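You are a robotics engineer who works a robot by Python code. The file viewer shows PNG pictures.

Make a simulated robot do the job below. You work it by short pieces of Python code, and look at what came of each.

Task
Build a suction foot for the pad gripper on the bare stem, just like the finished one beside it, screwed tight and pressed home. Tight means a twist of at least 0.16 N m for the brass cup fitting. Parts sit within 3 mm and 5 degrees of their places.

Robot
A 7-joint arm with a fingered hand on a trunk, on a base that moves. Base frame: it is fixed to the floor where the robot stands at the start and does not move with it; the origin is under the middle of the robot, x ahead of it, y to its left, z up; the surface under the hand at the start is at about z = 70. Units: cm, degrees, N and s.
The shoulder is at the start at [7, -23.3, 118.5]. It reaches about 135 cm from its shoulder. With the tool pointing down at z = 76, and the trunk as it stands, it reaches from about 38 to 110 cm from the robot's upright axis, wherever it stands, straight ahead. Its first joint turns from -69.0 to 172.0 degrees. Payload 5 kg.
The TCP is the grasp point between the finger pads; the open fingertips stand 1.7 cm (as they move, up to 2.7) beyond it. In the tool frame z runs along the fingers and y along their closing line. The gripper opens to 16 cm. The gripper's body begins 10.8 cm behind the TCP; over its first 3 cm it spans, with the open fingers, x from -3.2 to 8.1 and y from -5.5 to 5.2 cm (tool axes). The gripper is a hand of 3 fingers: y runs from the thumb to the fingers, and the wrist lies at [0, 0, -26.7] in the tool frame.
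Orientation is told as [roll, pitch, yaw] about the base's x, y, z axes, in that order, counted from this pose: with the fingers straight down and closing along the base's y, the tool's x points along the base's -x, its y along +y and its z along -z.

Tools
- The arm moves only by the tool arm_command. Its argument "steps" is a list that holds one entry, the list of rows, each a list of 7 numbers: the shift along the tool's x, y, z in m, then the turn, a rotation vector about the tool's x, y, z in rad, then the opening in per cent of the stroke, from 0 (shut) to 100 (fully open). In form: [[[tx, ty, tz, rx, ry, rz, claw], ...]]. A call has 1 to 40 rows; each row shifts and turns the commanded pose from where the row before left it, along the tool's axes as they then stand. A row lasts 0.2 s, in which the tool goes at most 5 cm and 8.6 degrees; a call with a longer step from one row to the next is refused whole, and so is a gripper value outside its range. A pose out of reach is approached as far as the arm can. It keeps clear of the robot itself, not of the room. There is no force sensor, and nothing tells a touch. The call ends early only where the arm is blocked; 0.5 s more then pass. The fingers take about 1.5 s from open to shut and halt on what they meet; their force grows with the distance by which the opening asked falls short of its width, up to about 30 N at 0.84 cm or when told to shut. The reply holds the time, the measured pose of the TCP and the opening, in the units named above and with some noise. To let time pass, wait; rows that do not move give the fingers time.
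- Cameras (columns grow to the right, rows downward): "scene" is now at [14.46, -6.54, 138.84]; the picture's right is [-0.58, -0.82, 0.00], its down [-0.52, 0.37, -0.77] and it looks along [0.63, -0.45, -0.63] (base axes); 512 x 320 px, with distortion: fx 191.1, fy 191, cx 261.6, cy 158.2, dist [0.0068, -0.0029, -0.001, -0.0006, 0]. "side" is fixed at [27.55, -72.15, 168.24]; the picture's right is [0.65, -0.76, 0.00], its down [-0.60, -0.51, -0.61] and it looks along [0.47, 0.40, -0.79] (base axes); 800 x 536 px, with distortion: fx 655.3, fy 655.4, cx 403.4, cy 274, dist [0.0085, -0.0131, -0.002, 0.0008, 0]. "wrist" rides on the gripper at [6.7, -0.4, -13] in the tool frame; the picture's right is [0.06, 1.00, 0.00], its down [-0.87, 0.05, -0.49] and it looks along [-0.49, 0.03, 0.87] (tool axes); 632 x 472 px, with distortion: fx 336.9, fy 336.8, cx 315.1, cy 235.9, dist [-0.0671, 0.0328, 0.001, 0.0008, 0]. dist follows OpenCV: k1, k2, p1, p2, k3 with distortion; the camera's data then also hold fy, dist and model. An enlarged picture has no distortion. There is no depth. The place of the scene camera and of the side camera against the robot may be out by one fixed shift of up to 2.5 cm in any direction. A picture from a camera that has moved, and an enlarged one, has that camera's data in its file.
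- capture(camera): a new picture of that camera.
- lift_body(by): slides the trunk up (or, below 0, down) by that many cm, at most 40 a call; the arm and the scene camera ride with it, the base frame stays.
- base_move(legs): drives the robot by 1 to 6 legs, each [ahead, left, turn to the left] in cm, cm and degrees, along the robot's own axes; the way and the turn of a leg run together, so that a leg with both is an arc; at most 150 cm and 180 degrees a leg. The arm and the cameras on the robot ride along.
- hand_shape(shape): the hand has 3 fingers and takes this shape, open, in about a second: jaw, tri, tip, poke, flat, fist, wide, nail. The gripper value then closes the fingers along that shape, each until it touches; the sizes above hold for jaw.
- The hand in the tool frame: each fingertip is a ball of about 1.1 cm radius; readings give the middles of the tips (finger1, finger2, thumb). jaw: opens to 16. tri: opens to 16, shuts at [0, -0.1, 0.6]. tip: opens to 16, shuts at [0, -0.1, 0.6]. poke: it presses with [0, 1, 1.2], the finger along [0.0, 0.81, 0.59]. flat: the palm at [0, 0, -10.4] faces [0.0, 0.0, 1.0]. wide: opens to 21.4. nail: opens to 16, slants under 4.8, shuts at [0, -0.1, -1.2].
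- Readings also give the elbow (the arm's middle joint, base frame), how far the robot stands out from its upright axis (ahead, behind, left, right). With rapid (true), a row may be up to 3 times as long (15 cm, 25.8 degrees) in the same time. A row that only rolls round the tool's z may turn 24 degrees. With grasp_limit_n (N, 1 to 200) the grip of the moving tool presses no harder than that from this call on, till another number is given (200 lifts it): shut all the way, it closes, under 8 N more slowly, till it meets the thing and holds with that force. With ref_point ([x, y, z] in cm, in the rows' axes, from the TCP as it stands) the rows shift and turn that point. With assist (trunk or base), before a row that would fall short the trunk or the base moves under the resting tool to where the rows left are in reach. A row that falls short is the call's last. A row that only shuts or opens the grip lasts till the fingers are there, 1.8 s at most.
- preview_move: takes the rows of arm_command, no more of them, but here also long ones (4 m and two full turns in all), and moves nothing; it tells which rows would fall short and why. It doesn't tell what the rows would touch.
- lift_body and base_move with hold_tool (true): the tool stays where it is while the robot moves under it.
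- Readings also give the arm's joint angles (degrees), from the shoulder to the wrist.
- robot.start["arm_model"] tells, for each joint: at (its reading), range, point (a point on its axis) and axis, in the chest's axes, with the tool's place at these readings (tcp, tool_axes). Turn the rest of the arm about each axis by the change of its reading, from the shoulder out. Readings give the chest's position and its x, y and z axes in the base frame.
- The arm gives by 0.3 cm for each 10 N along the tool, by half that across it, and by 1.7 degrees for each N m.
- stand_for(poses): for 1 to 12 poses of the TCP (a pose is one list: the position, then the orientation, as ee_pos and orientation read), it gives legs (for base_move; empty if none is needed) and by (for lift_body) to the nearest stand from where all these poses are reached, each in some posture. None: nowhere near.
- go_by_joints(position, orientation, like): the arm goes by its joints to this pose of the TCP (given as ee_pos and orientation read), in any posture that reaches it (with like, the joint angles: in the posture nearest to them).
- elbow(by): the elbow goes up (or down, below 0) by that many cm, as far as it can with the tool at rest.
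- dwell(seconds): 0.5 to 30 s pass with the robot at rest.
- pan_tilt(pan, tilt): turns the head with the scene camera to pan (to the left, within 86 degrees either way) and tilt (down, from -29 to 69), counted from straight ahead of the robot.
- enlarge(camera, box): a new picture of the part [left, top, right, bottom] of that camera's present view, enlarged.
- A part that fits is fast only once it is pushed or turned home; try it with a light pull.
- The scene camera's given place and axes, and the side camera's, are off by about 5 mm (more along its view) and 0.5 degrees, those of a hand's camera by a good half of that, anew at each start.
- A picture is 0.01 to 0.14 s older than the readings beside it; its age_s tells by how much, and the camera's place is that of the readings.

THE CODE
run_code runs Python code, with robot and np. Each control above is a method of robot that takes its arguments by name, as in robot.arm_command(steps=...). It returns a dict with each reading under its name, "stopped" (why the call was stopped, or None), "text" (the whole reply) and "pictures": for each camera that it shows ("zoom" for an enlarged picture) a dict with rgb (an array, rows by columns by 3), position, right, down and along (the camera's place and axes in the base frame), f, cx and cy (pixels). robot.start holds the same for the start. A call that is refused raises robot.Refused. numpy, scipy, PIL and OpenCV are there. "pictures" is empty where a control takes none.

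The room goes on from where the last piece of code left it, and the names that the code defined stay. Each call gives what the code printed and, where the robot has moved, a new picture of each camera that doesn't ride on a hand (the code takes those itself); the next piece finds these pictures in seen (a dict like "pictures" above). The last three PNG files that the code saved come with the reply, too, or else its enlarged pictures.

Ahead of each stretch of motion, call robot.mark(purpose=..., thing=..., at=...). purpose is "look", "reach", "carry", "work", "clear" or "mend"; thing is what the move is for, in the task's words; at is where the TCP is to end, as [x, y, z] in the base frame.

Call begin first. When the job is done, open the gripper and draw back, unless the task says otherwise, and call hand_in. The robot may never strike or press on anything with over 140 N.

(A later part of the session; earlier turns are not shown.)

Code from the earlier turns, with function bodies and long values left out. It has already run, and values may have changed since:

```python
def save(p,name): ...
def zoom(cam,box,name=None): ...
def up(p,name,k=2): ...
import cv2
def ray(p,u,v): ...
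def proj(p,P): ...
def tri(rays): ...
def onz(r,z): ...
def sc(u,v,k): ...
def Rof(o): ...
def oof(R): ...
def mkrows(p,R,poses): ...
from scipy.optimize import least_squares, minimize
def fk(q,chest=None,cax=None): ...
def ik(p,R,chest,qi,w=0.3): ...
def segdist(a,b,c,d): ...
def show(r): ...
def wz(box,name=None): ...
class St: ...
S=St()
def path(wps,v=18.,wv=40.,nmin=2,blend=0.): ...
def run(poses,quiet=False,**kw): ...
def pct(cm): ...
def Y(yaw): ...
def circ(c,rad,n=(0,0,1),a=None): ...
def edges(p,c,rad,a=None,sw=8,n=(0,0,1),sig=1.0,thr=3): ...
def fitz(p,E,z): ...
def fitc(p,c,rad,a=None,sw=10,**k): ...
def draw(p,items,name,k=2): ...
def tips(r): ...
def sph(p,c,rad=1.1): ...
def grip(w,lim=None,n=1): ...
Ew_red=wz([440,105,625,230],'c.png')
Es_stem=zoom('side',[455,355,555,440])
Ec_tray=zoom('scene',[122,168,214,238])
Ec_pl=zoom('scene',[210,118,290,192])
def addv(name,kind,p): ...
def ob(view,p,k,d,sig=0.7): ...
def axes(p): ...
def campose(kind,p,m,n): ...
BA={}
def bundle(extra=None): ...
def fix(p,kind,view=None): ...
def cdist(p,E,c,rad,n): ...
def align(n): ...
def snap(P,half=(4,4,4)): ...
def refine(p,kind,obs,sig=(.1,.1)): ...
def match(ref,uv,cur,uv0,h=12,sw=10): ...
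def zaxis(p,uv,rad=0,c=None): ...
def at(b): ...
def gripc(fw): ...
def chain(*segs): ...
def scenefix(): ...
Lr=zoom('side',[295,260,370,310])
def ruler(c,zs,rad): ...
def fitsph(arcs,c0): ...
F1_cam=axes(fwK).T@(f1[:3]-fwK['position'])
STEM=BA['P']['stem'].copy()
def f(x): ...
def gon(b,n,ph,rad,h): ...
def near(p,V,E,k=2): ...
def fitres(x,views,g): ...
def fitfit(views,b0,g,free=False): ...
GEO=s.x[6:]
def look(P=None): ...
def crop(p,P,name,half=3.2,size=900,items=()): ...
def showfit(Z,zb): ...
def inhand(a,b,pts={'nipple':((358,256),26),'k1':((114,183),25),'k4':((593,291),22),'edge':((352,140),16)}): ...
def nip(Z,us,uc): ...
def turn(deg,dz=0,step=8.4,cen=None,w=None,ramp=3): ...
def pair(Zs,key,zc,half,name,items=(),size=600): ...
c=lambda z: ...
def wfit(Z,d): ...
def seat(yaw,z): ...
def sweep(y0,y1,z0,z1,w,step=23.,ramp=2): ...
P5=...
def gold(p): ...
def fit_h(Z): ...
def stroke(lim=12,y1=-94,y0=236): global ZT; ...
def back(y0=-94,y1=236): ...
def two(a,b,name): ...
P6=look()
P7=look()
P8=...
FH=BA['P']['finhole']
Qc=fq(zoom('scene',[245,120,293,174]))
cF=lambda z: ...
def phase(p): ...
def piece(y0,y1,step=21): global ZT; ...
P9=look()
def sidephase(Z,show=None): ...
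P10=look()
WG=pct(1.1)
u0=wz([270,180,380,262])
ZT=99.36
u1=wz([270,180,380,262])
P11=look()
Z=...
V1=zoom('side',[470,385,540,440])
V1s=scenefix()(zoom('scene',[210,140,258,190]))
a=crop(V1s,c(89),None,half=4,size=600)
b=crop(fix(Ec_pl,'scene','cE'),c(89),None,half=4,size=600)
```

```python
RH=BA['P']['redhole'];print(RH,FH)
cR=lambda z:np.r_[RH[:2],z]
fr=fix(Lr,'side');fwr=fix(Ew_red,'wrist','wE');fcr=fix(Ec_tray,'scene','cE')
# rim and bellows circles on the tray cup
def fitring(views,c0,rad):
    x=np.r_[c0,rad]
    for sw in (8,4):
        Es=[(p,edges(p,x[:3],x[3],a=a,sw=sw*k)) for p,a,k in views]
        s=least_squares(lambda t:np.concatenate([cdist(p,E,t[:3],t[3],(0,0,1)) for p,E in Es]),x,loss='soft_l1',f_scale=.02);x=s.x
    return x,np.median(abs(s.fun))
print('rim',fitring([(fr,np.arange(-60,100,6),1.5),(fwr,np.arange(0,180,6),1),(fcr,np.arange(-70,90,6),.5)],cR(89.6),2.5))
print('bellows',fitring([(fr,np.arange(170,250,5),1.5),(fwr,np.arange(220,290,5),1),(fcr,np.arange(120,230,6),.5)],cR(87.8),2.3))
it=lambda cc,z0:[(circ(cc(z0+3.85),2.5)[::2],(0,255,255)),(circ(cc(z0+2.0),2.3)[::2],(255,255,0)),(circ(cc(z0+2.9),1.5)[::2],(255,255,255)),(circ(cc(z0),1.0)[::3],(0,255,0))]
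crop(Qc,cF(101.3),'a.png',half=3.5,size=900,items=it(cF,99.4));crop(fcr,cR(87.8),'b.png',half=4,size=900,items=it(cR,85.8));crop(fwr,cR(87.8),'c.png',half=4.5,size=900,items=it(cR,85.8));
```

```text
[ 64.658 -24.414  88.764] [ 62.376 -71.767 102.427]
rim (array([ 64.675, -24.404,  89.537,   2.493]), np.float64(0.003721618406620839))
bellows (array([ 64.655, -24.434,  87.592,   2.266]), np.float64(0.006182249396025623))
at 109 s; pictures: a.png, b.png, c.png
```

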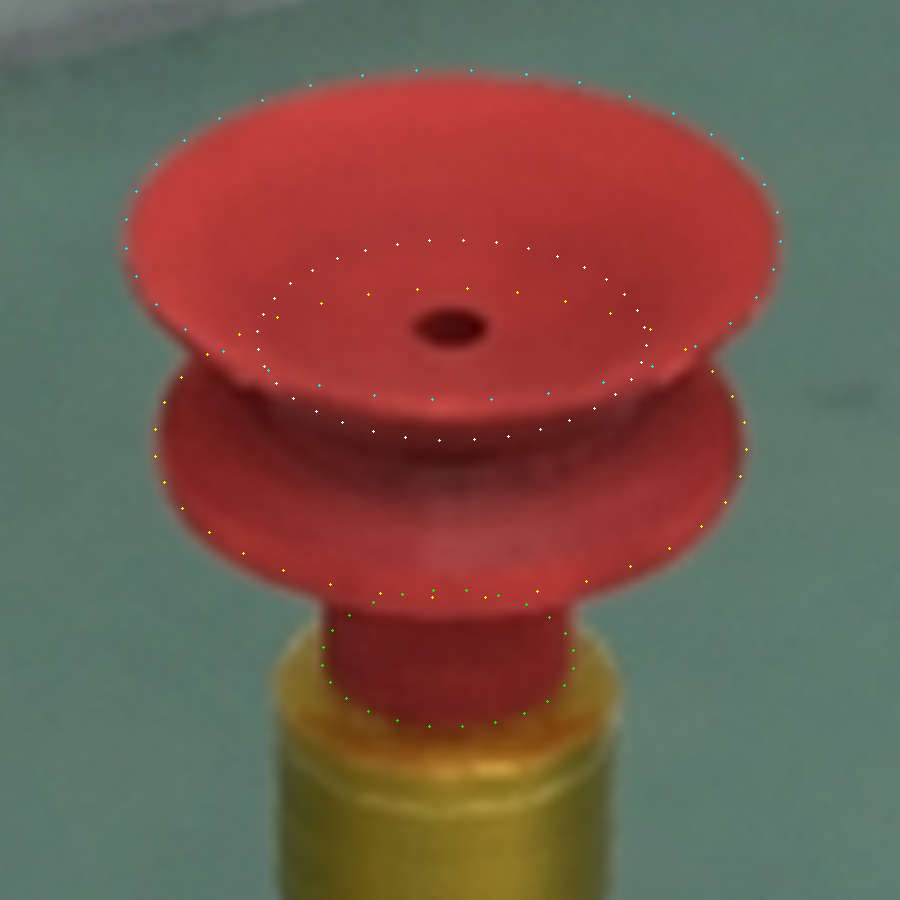

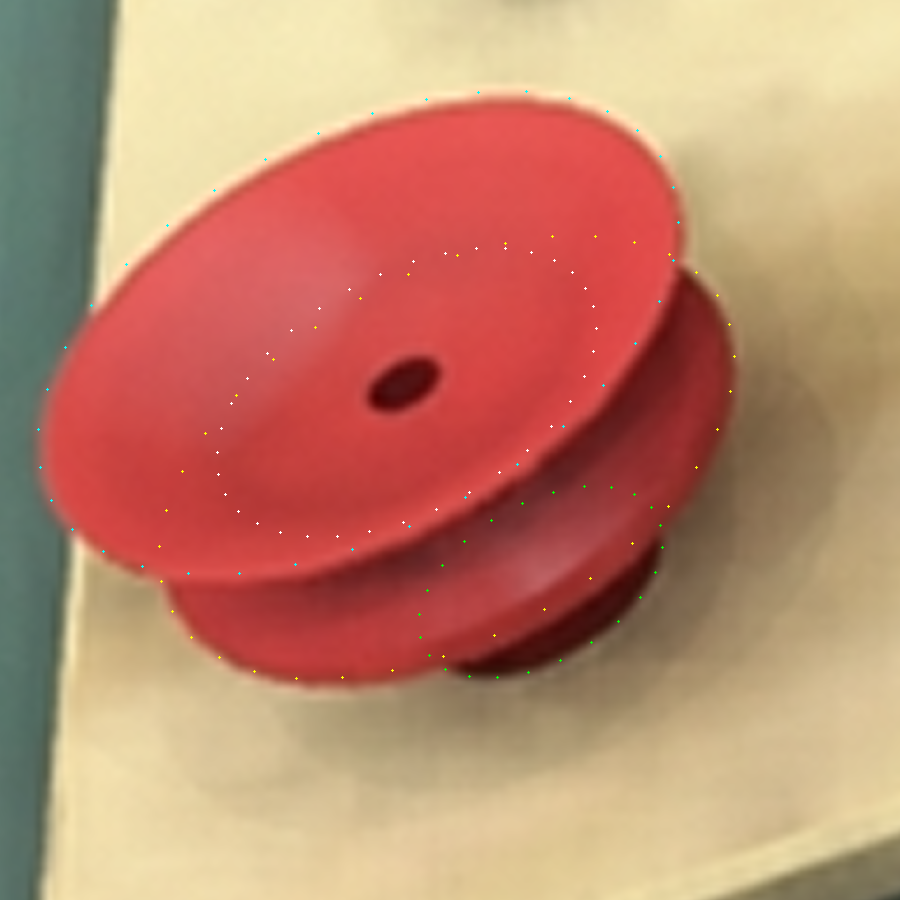

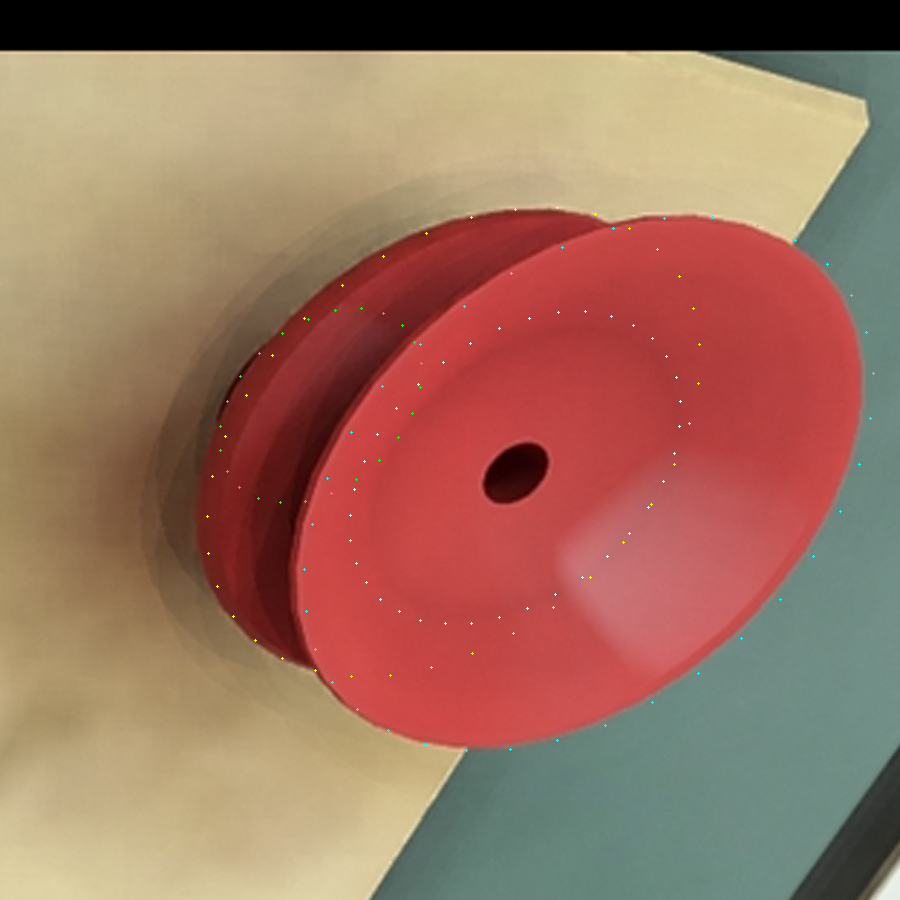

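```python
CUP=np.array([64.665,-24.412,85.8]);BIAS=np.array([-.11,-.05,0])
robot.mark(purpose='clear',thing='brass cup fitting',at=list(map(float,S.p+[0,0,6])))
r=grip(pct(3.4))
Rc=Y(-28);hov=np.r_[(CUP-Rc@np.array([-.03,.24,0])-BIAS)[:2],95.0]
robot.mark(purpose='reach',thing='red cup',at=list(map(float,hov)))
p0=S.p.copy()
r=run(path([(p0+[0,0,3.5],None,None),(p0+[0,0,7],Y(10),None),([65,-38,104],Y(-15),pct(5.2)),(hov+[0,0,3.5],Rc,pct(6.2)),(hov,None,None)],v=17,wv=35,blend=3.5))
X=snap(CUP+[0,0,3],(4.2,5,4.5));up(X['wrist'],'a.png',2);up(X['scene'],'b.png',2)
Xs=scenefix()(zoom('scene',[210,118,290,192]));up(Xs,'c.png',3)
```

```text
{'t': 110.3, 'stopped': None, 'ee_pos': [65.21, -56.13, 99.44], 'orientation': [0.2, 0.0, 16.2], 'width': 3.31, 'fingertips': [[1.54, 2.79, 0.64], [-1.5, 2.6, 0.72], [-0.03, -2.93, 0.53]], 'joint angles': [131.5, 44.0, -123.8, 120.4, -72.8, 23.0, 54.9]}
cmd [ 65.33 -56.21  99.36] [ 0.  0. 16.] err [-0.12  0.08  0.08] pics []
{'t': 114.8, 'stopped': None, 'ee_pos': [64.55, -24.62, 94.9], 'orientation': [0.0, 0.0, -28.0], 'width': 5.99, 'fingertips': [[1.49, 4.01, 0.59], [-1.51, 4.08, 0.65], [0.02, -4.11, 0.46]], 'joint angles': [120.8, 14.6, -112.5, 112.8, -65.6, 21.8, 124.8]}
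cmd [ 64.64 -24.56  95.  ] [  0.   0. -28.] err [-0.09 -0.06 -0.1 ] pics []
8 matches
scene pose noise [-0.02 -0.04  0.02  0.04  0.    0.02] res 1.7
at 115 s; pictures: scene, side, a.png, b.png, c.png
```

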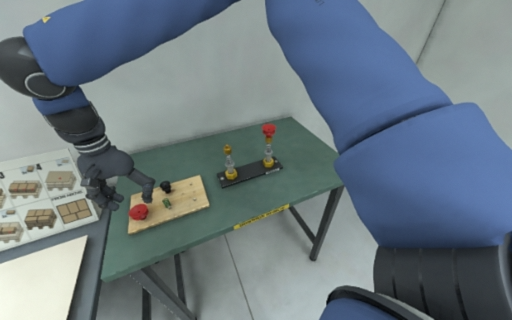

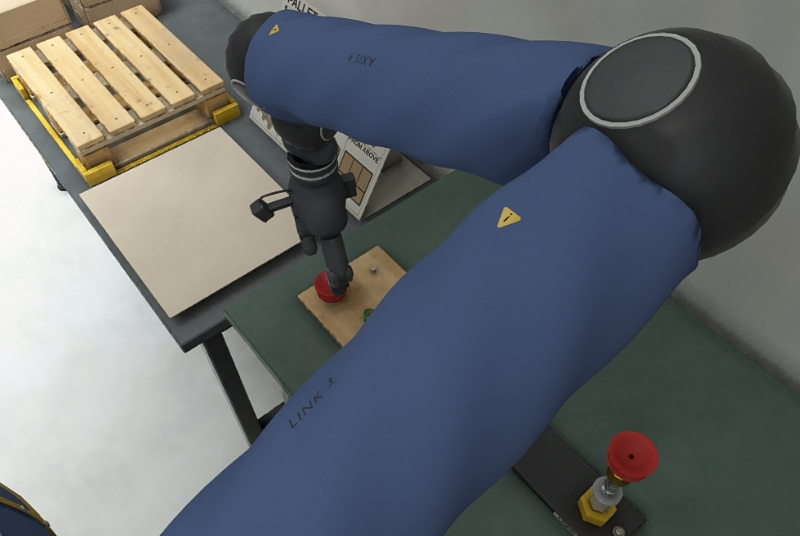

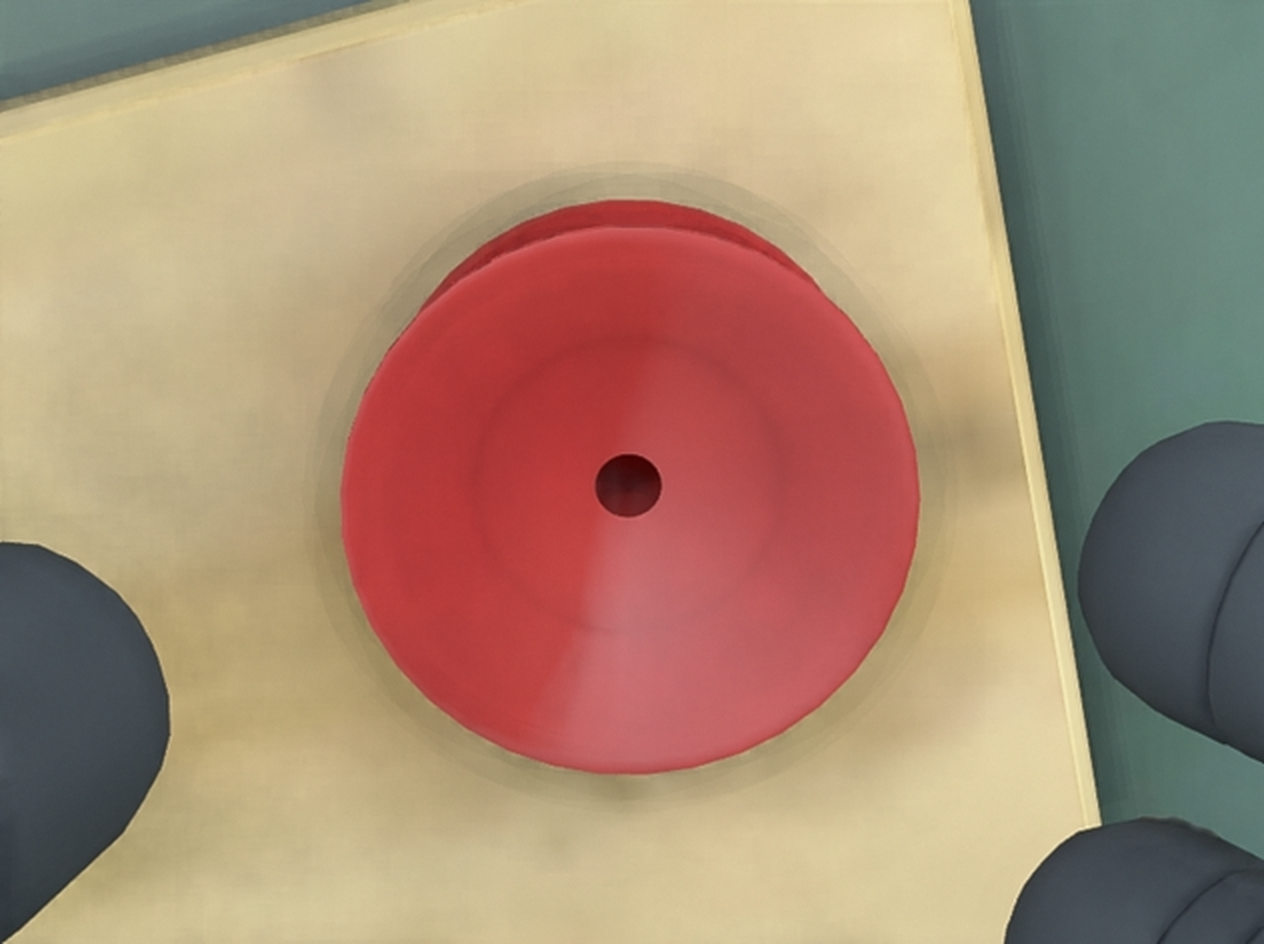

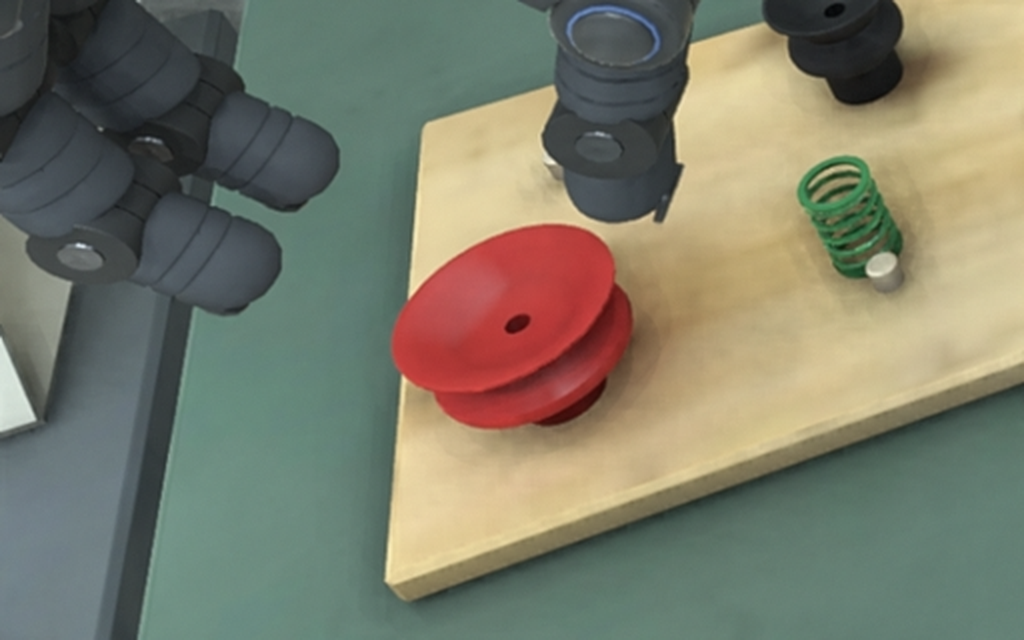

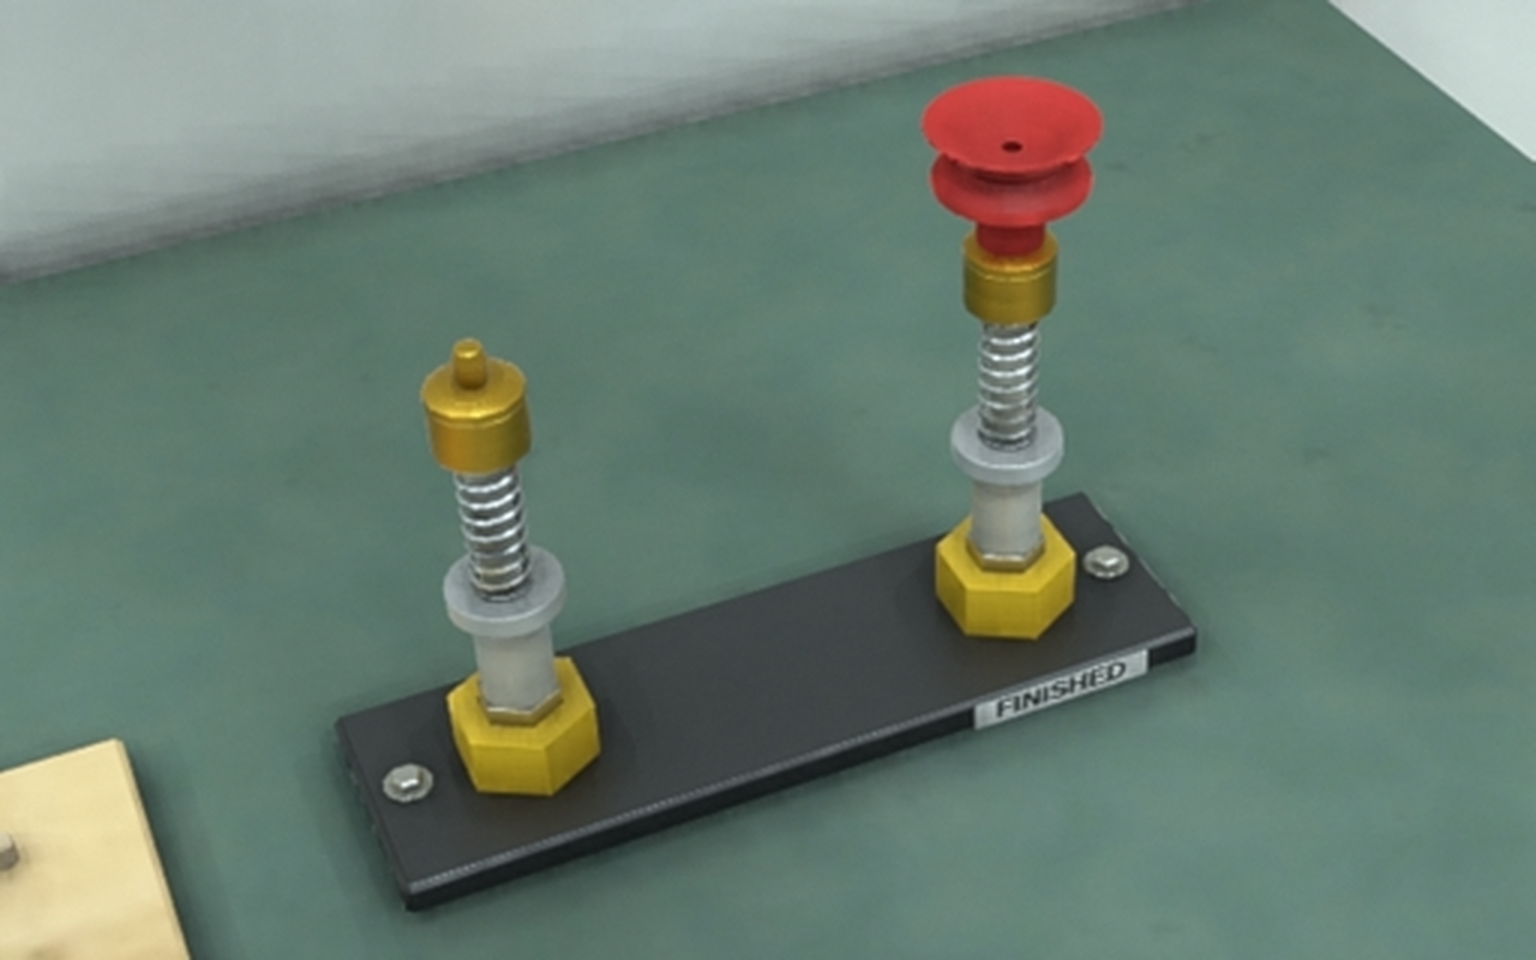

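```python
fw=fix(X['wrist'],'wrist')
cr,rr,e,E=fitc(fw,onz(ray(fw,*sc(630,505,2)),89.54),2.49,a=np.arange(-150,95,5),sw=6);print(cr,rr,e)
h=onz(ray(fw,*sc(628.5,485,2)),88.764);g=gripc(fw);f1n=fw['position']+axes(fw)@F1_cam
d=S.R.T@(np.r_[h[:2],g[2]]-g);print(h,g,'delta in tool',d,'finger1 z',f1n[2])
want=np.array([0,-.17,0]);mv=S.R@(d-want);mv[2]=0;print(mv)
gp=S.p+mv*.8;gp[2]=S.p[2]-(f1n[2]-88.5)*.5-(95-89.65)*.5;print(gp)
if np.linalg.norm(mv)<.4:
    robot.mark(purpose='reach',thing='red cup',at=list(map(float,gp)))
    r=run(path([(gp,None,None)],v=6));Y0=wz([190,140,440,328])
    r=grip(0,10)
    Y1=wz([190,140,440,328]);Yc=snap(CUP+[0,0,2.5],(4.2,5,4.5));two(Y0,Y1,'a.png');up(Yc['scene'],'b.png',3)
```

```text
[ 64.697 -24.496  89.54 ] 2.4983433806968756 0.004459998959003286
[ 64.687 -24.489  88.764] [ 64.818 -24.247  94.326] delta in tool [ 0.001 -0.275  0.   ] finger1 z 93.76469380849694
[-0.051 -0.092  0.   ]
[ 64.595 -24.634  89.693]
{'t': 116.4, 'stopped': None, 'ee_pos': [64.48, -24.62, 89.62], 'orientation': [0.0, 0.0, -28.0], 'width': 5.99, 'fingertips': [[1.49, 4.01, 0.59], [-1.51, 4.08, 0.65], [0.02, -4.11, 0.46]], 'joint angles': [117.1, 14.0, -114.5, 113.1, -64.0, 17.3, 125.3]}
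cmd [ 64.6  -24.63  89.69] [  0.   0. -28.] err [-0.12  0.01 -0.07] pics []
{'t': 117.8, 'stopped': None, 'ee_pos': [64.47, -24.65, 89.63], 'orientation': [0.1, 0.0, -28.0], 'width': 3.28, 'fingertips': [[1.44, 2.94, 0.64], [-1.45, 2.88, 0.69], [-0.03, -2.81, 0.52]], 'joint angles': [117.4, 13.8, -114.9, 113.3, -63.5, 17.3, 125.5]}
cmd [ 64.6  -24.63  89.69] [  0.   0. -28.] err [-0.13 -0.02 -0.06] pics []
at 118 s; pictures: scene, side, a.png, b.png
```

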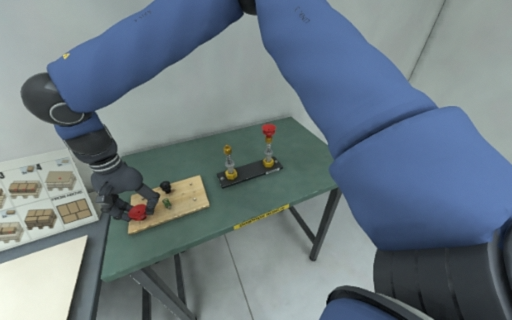

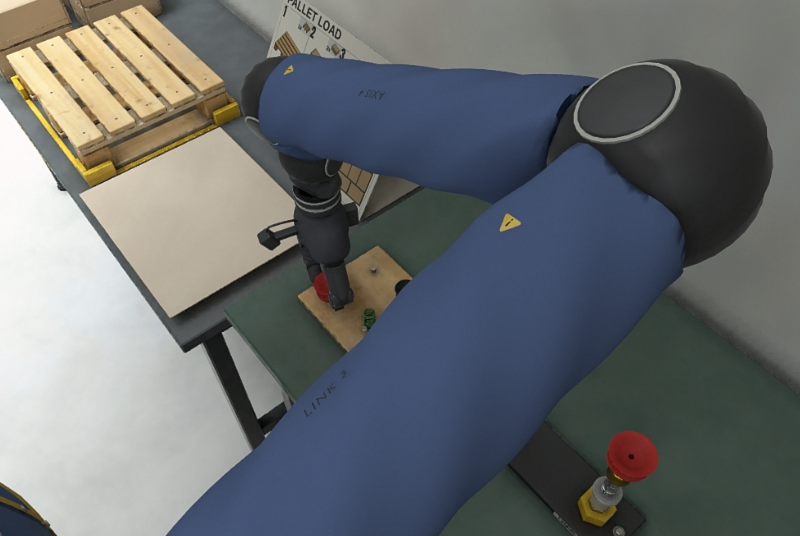

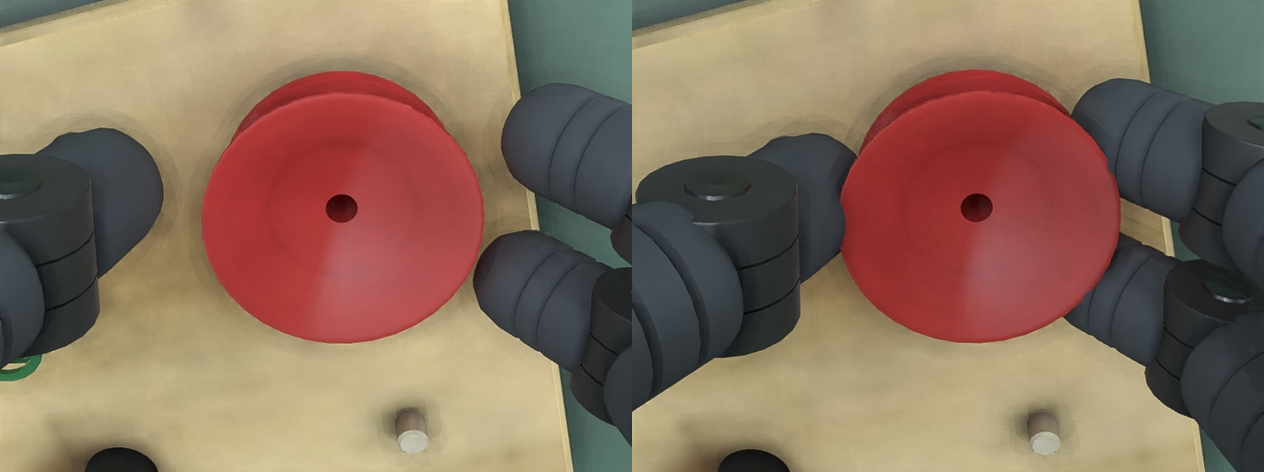

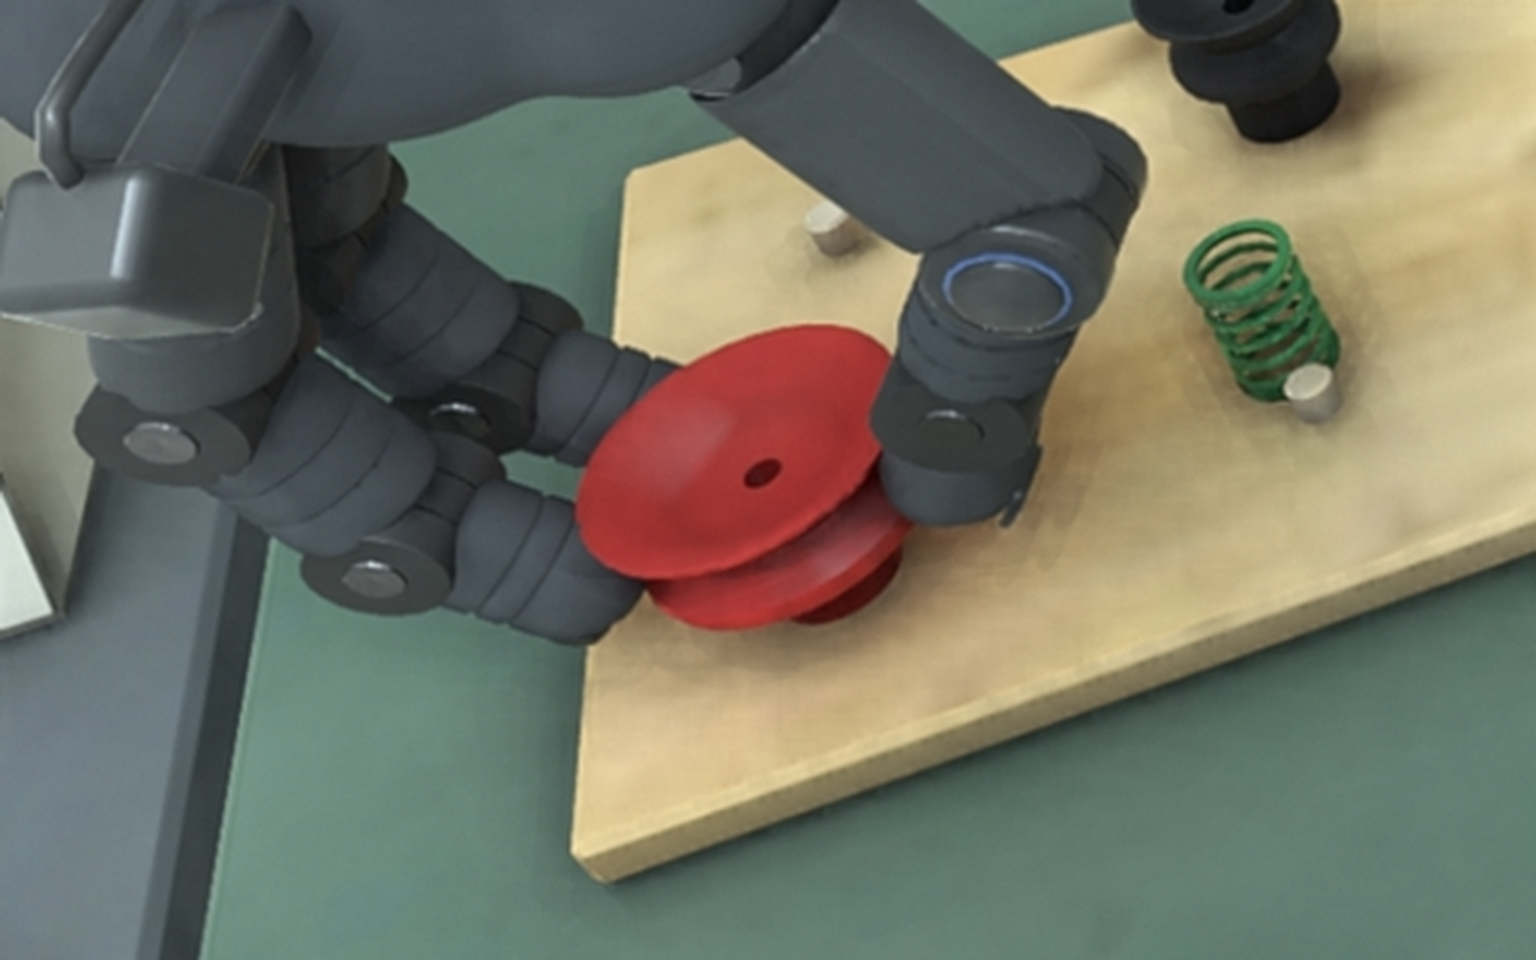

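```python
CUP_t=np.array([0,.29,3.89]);Rg=Y(-24)
NIP=np.r_[STEM[:2],97.3+GEO[5]]
tgt=NIP+[0,0,.8]-Rg@CUP_t-BIAS;print(tgt)
robot.mark(purpose='carry',thing='red cup',at=list(map(float,tgt)))
p0=S.p.copy()
r=run(chain(([(p0+[0,0,1.8],None,None)],dict(v=5)),([(p0+[0,-.5,8],None,None),([65,-42,106.5],None,None),(tgt+[0,0,3],Rg,None),(tgt,Rg,None)],dict(v=16,blend=4))))
Z1=look(NIP+[0,0,2.5]);Z1['w2']=wz([190,110,440,340])
up(Z1['w2'],'a.png',2);Z1['cs']=crop(Z1['fs'],NIP+[0,0,2.5],'b.png',half=4);Z1['cc']=crop(Z1['fc'],NIP+[0,0,1.5],'c.png',half=4.5)
```

```text
[ 65.178 -56.222 105.135]
{'t': 122.3, 'stopped': None, 'ee_pos': [64.99, -56.35, 105.17], 'orientation': [-0.1, -0.2, -24.0], 'width': 3.3, 'fingertips': [[1.52, 2.84, 0.65], [-1.49, 2.74, 0.71], [-0.03, -2.81, 0.52]], 'joint angles': [139.0, 42.1, -127.1, 119.4, -72.1, 29.1, 94.0]}
cmd [ 65.18 -56.22 105.13] [  0.   0. -24.] err [-0.19 -0.13  0.04] pics []
7 matches
scene pose noise [ 0.   -0.01 -0.    0.02 -0.    0.01] res 1.0
at 122 s; pictures: scene, side, a.png, b.png, c.png
```

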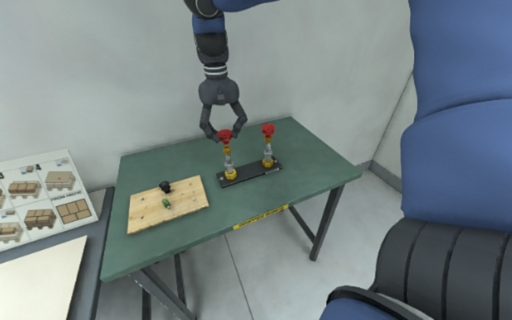

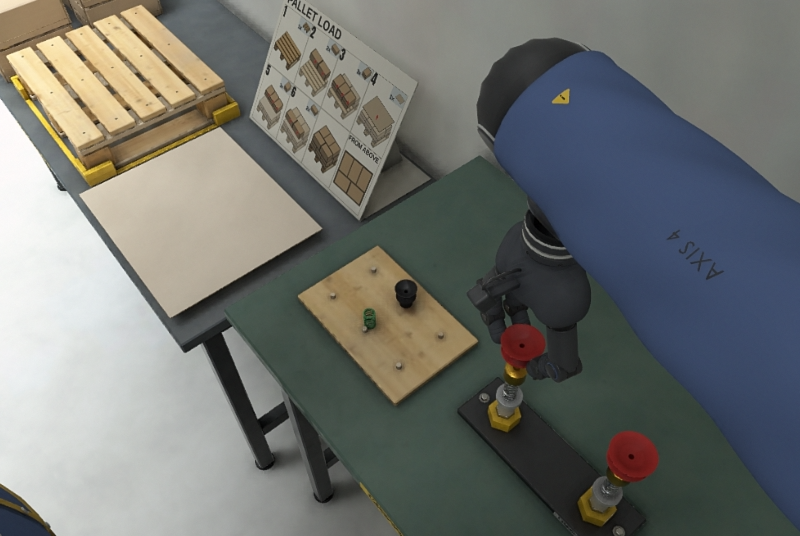

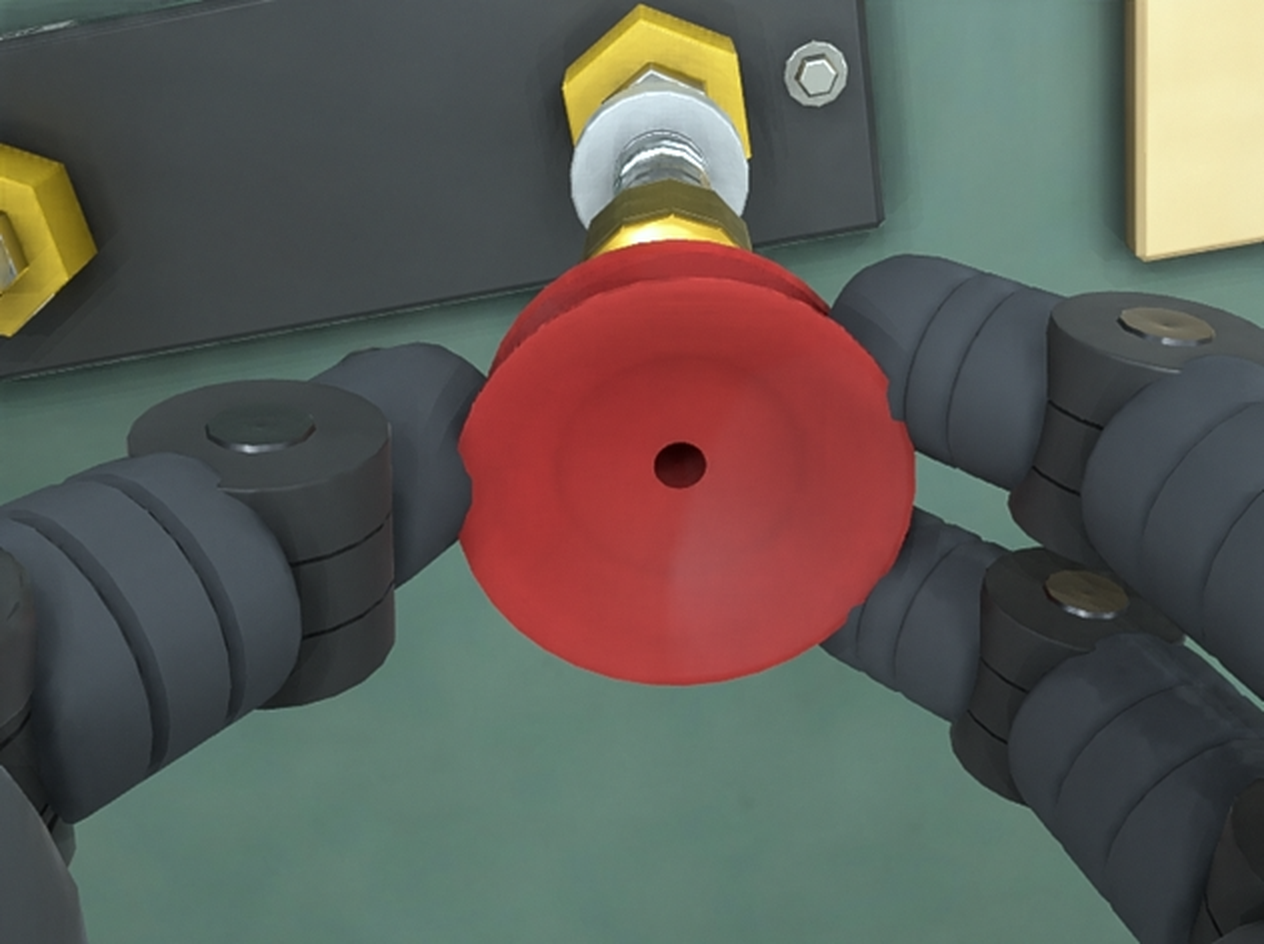

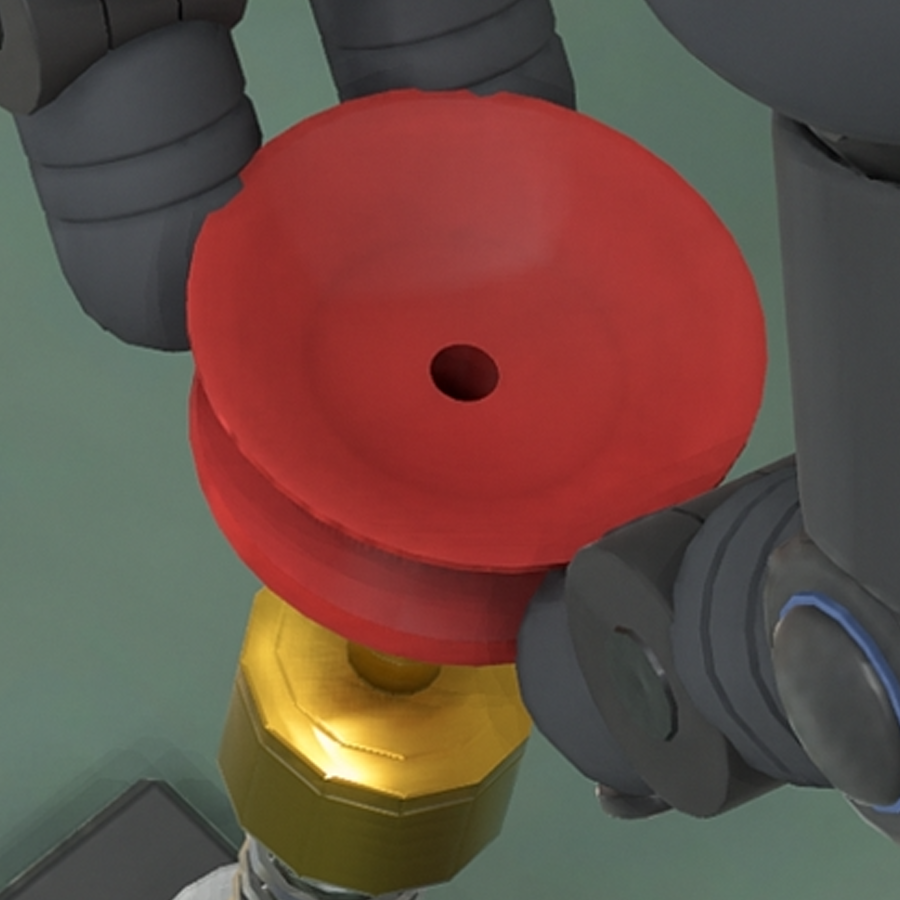

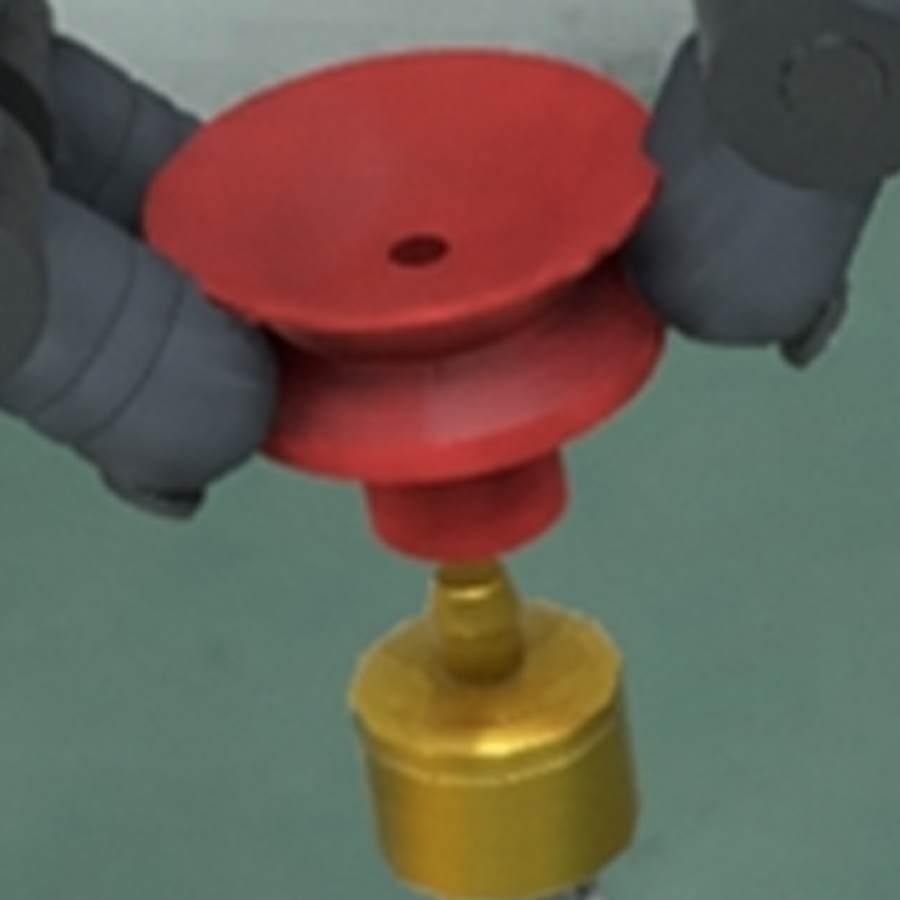

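```python
PB=BA['P']
fwz=refine(None,'wrist',[(Z1['w2'],sc(817,75,2),PB['bolt1'],.5),(Z1['w2'],sc(562,88,2),PB['hexB'],1),(Z1['w2'],sc(641,17,2),PB['hexA'],1.5),(Z1['w2'],sc(736,51,2),PB['hexD'],1.5),(Z1['w2'],sc(750,157,2),PB['hexE'],1)])(Z1['w2'])
def redness(p):
    q=dict(p);a=p['rgb'].astype(float);m=np.clip((a[...,0]-np.maximum(a[...,1],a[...,2]))/(a.sum(2)+20),0,.3)*600;q['rgb']=np.stack([m,m,m],2);return q
def cupfit(views,b0,holes):
    x=np.r_[b0,0,0]
    for sw in (14,8,5):
        n=np.r_[x[3:5],1];n/=np.linalg.norm(n)
        Es=[(p,h,rad,edges(redness(p),x[:3]+n*h,rad,a=a,sw=sw,n=n,sig=1.5,thr=5)) for p,h,rad,a in views]
        def f(t):
            n=np.r_[t[3:5],1];n/=np.linalg.norm(n)
            out=[cdist(p,E,t[:3]+n*h,rad,n) for p,h,rad,E in Es if len(E)]
            for p,uv in holes:
                o,d=ray(p,*uv);out.append(np.cross(t[:3]+n*2.965-o,d)*4)
            return np.concatenate(out)
        s=least_squares(f,x,loss='soft_l1',f_scale=.02);x=s.x
    print('bottom',x[:3],'off',x[:2]-STEM[:2],'tilt',np.degrees(x[3:5]),'res',np.median(abs(s.fun)),[len(e[3]) for e in Es]);return x
def cupitems(x):
    n=np.r_[x[3:5],1];n/=np.linalg.norm(n)
    return [(circ(x[:3]+n*h,rad,n)[::2],(0,255,255)) for h,rad in((3.74,2.493),(1.8,2.266),(0,1.0),(2.965,.3))]
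Hh,e=tri([ray(Z1['cs'],464,372),ray(Z1['cc'],418,250),ray(fwz,*sc(680,465,2))]);print(Hh,e)
ar=np.arange
vs=[(Z1['cs'],3.74,2.493,ar(-80,20,4)),(Z1['cs'],1.8,2.266,ar(150,225,4)),(Z1['cc'],3.74,2.493,ar(-70,30,4)),(Z1['cc'],1.8,2.266,ar(140,230,4)),(Z1['cc'],0,1.0,ar(80,140,6)),(Z1['cc'],0,1.0,ar(190,250,6)),(fwz,3.74,2.493,ar(-80,20,4)),(fwz,1.8,2.266,ar(125,190,4))]
xc=cupfit(vs,Hh-[0,0,2.965],[(Z1['cs'],(464,372)),(Z1['cc'],(418,250)),(fwz,sc(680,465,2))])
it=cupitems(xc)+[(circ(NIP,.3)[::4],(0,0,255)),(circ(c(97.3),1.39)[::2],(0,0,255))]
crop(Z1['fs'],NIP+[0,0,2.5],'b.png',half=4,items=it);crop(Z1['fc'],NIP+[0,0,1.5],'c.png',half=4.5,items=it);draw(fwz,it,'a.png')
```

```text
wrist pose noise [ 0.04  0.05  0.02  0.03 -0.03 -0.  ] res 0.9
[ 65.109 -55.97  104.338] [0.009, 0.005, 0.009]
bottom [ 65.047 -56.056 101.374] off [-0.14  -0.049] tilt [1.324 1.567] res 0.01088288729884184 [25, 19, 25, 12, 10, 10, 25, 17]
at 122 s; pictures: b.png, c.png, a.png
```

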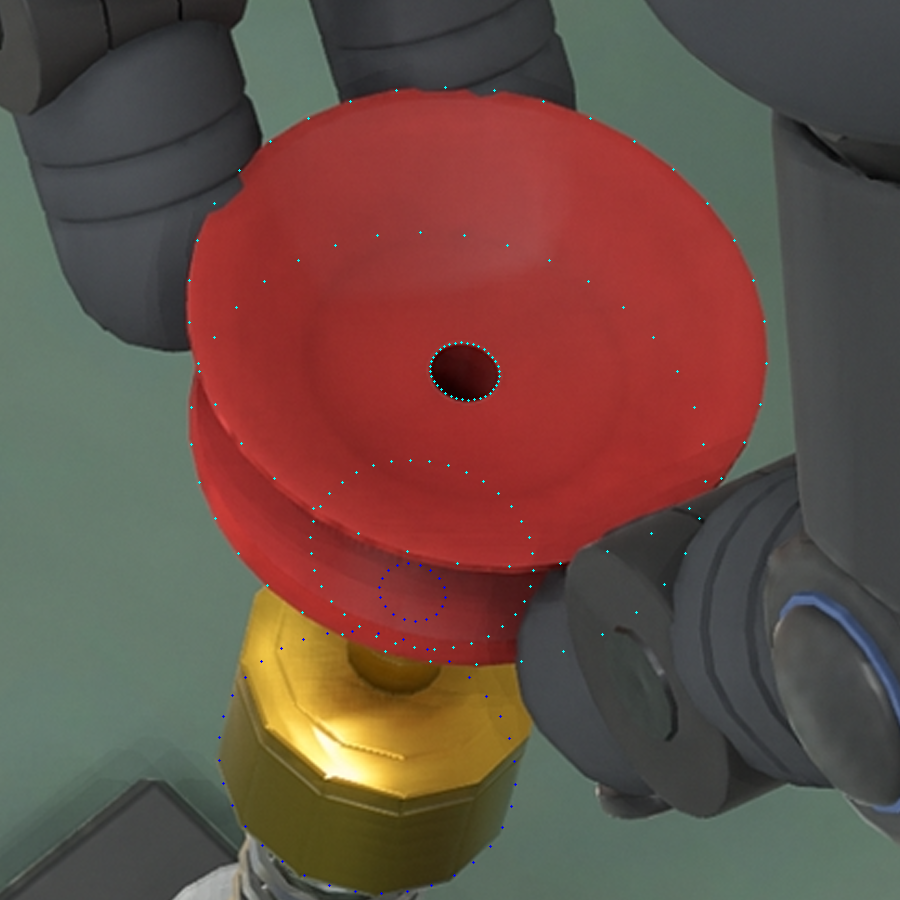

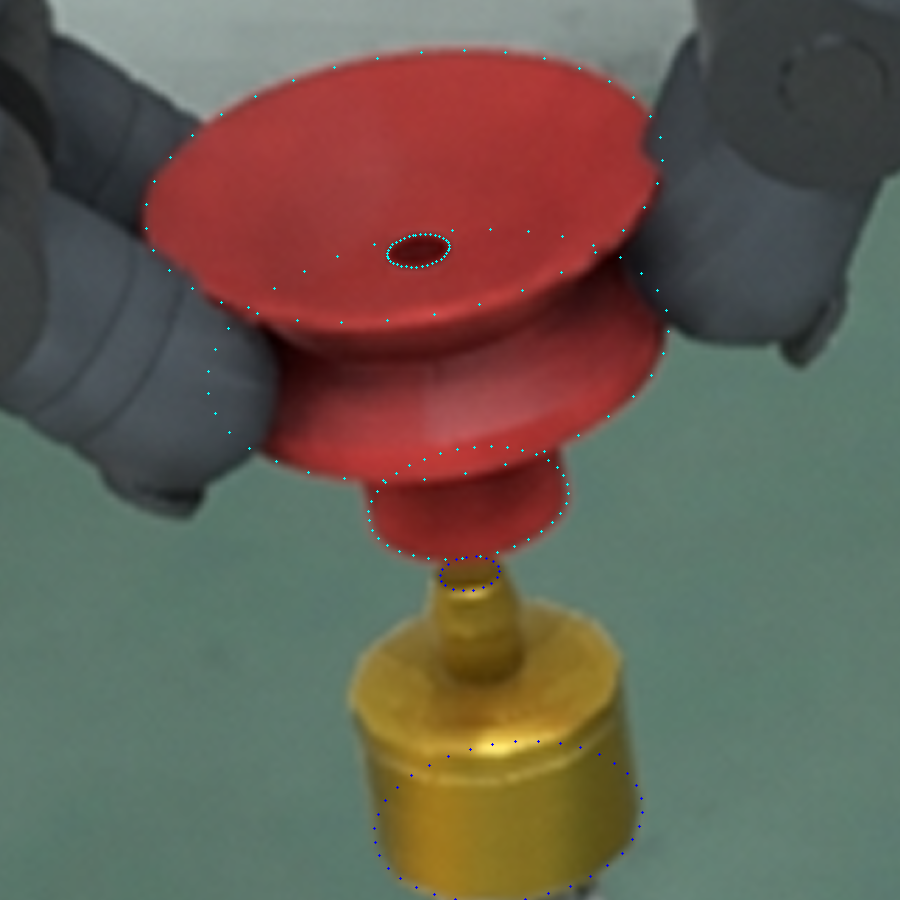

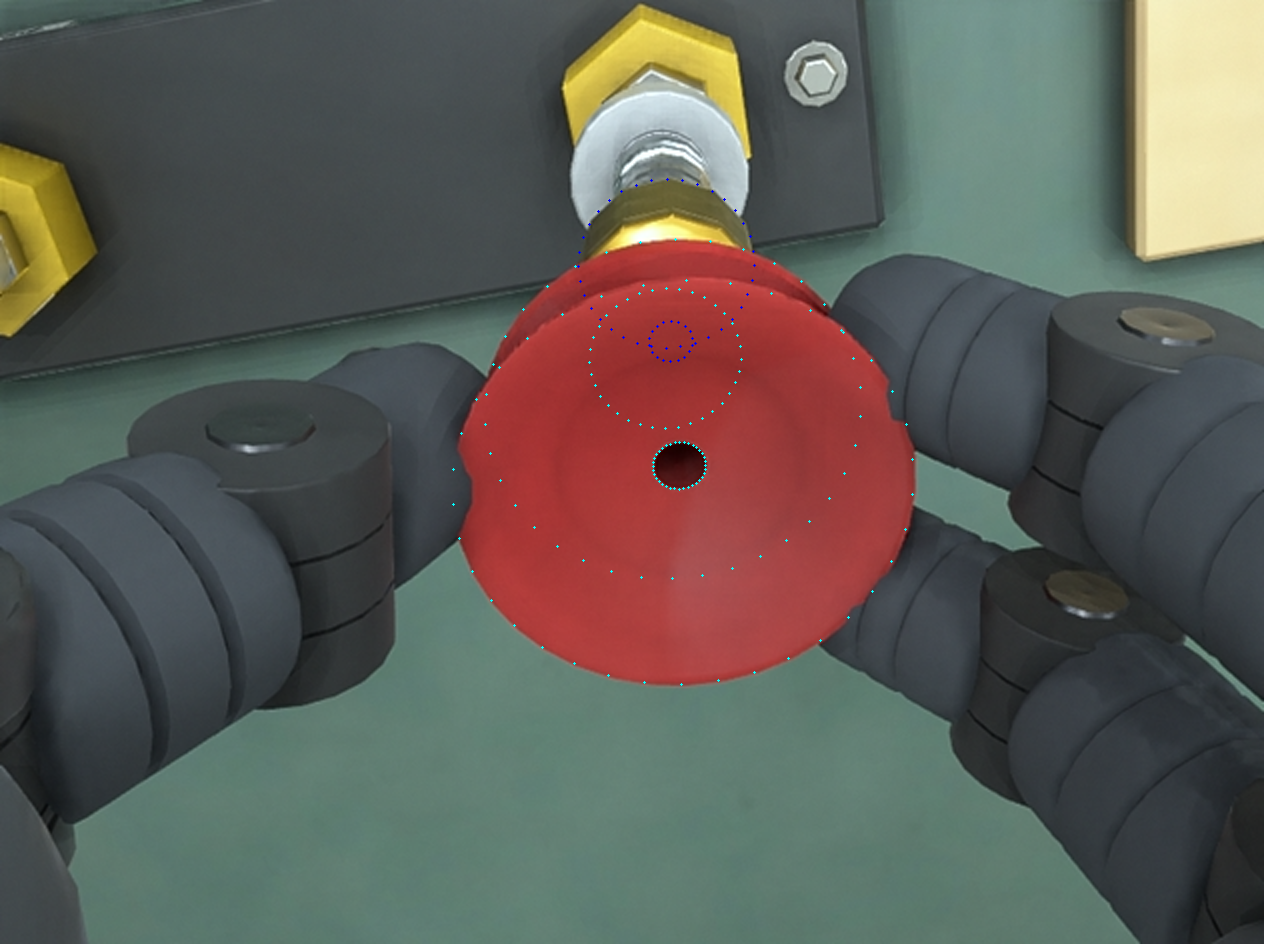

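```python
bot=xc[:3].copy();nn=np.r_[xc[3:5],1];nn/=np.linalg.norm(nn)
bot_t=S.R.T@(bot-S.p);Rg=align(nn)@S.R
AXY=STEM[:2]+[-.02,0]
robot.mark(purpose='work',thing='red cup',at=list(map(float,at([*AXY,99.4]))))
r=run(path([(at([*AXY,100.8]),Rg,None),(at([*AXY,99.4]),Rg,None)],v=1.3,wv=5),grasp_limit_n=16)
def dark(q,uv,h=70):
    a=cv2.getRectSubPix(q['rgb'],(2*h+1,2*h+1),tuple(map(float,uv))).astype(float);R_=cv2.GaussianBlur(a[...,0],(0,0),2)
    m=((R_<(R_.min()+np.median(R_))/2+8)).astype(np.uint8);n,lab,st,ce=cv2.connectedComponentsWithStats(m)
    k=lab[np.unravel_index(R_.argmin(),R_.shape)];return np.array(uv)-h+ce[k]
def cuplook(zg):
    Z=look(NIP+[0,0,1.5]);Z['w2']=wz([190,110,440,340])
    Z['cs']=crop(Z['fs'],NIP+[0,0,1.5],None,half=4);Z['cc']=crop(Z['fc'],NIP+[0,0,.5],None,half=4.5)
    g=c(zg+2.965);us=dark(Z['cs'],proj(Z['cs'],g)[0],60);uc=dark(Z['cc'],proj(Z['cc'],g)[0],45)
    Hh,e=tri([ray(Z['cs'],*us),ray(Z['cc'],*uc)]);print('hole',Hh,e,'-> bottom z %.2f'%(Hh[2]-2.965),'off',(Hh-STEM)[:2])
    it=cupitems(np.r_[STEM[:2],FH[2]-2.965,0,0])+[(circ(c(97.3),1.39)[::2],(0,0,255))]
    crop(Z['fs'],NIP+[0,0,1.5],'b.png',half=4,items=it);crop(Z['fc'],NIP+[0,0,.5],'c.png',half=4.5,items=it);up(Z['w2'],'a.png',2)
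    Z['hole']=Hh;Z['us'],Z['uc']=us,uc;return Z
Z2=cuplook(99.65)
```

```text
{'t': 124.4, 'stopped': None, 'ee_pos': [65.03, -56.35, 103.1], 'orientation': [2.1, -0.4, -23.9], 'width': 3.3, 'fingertips': [[1.52, 2.84, 0.65], [-1.48, 2.8, 0.65], [0.05, -2.69, 0.5]], 'joint angles': [137.4, 44.0, -126.9, 120.6, -70.4, 26.5, 94.7]}
cmd [ 65.21 -56.28 103.16] [  2.   -0.6 -24. ] err [-0.18 -0.07 -0.06] pics []
7 matches
scene pose noise [ 0.   -0.02 -0.01  0.03 -0.    0.  ] res 0.9
hole [ 65.179 -55.972 102.442] [0.015, 0.015] -> bottom z 99.48 off [-0.007  0.035]
at 124 s; pictures: scene, side, b.png, c.png, a.png
```

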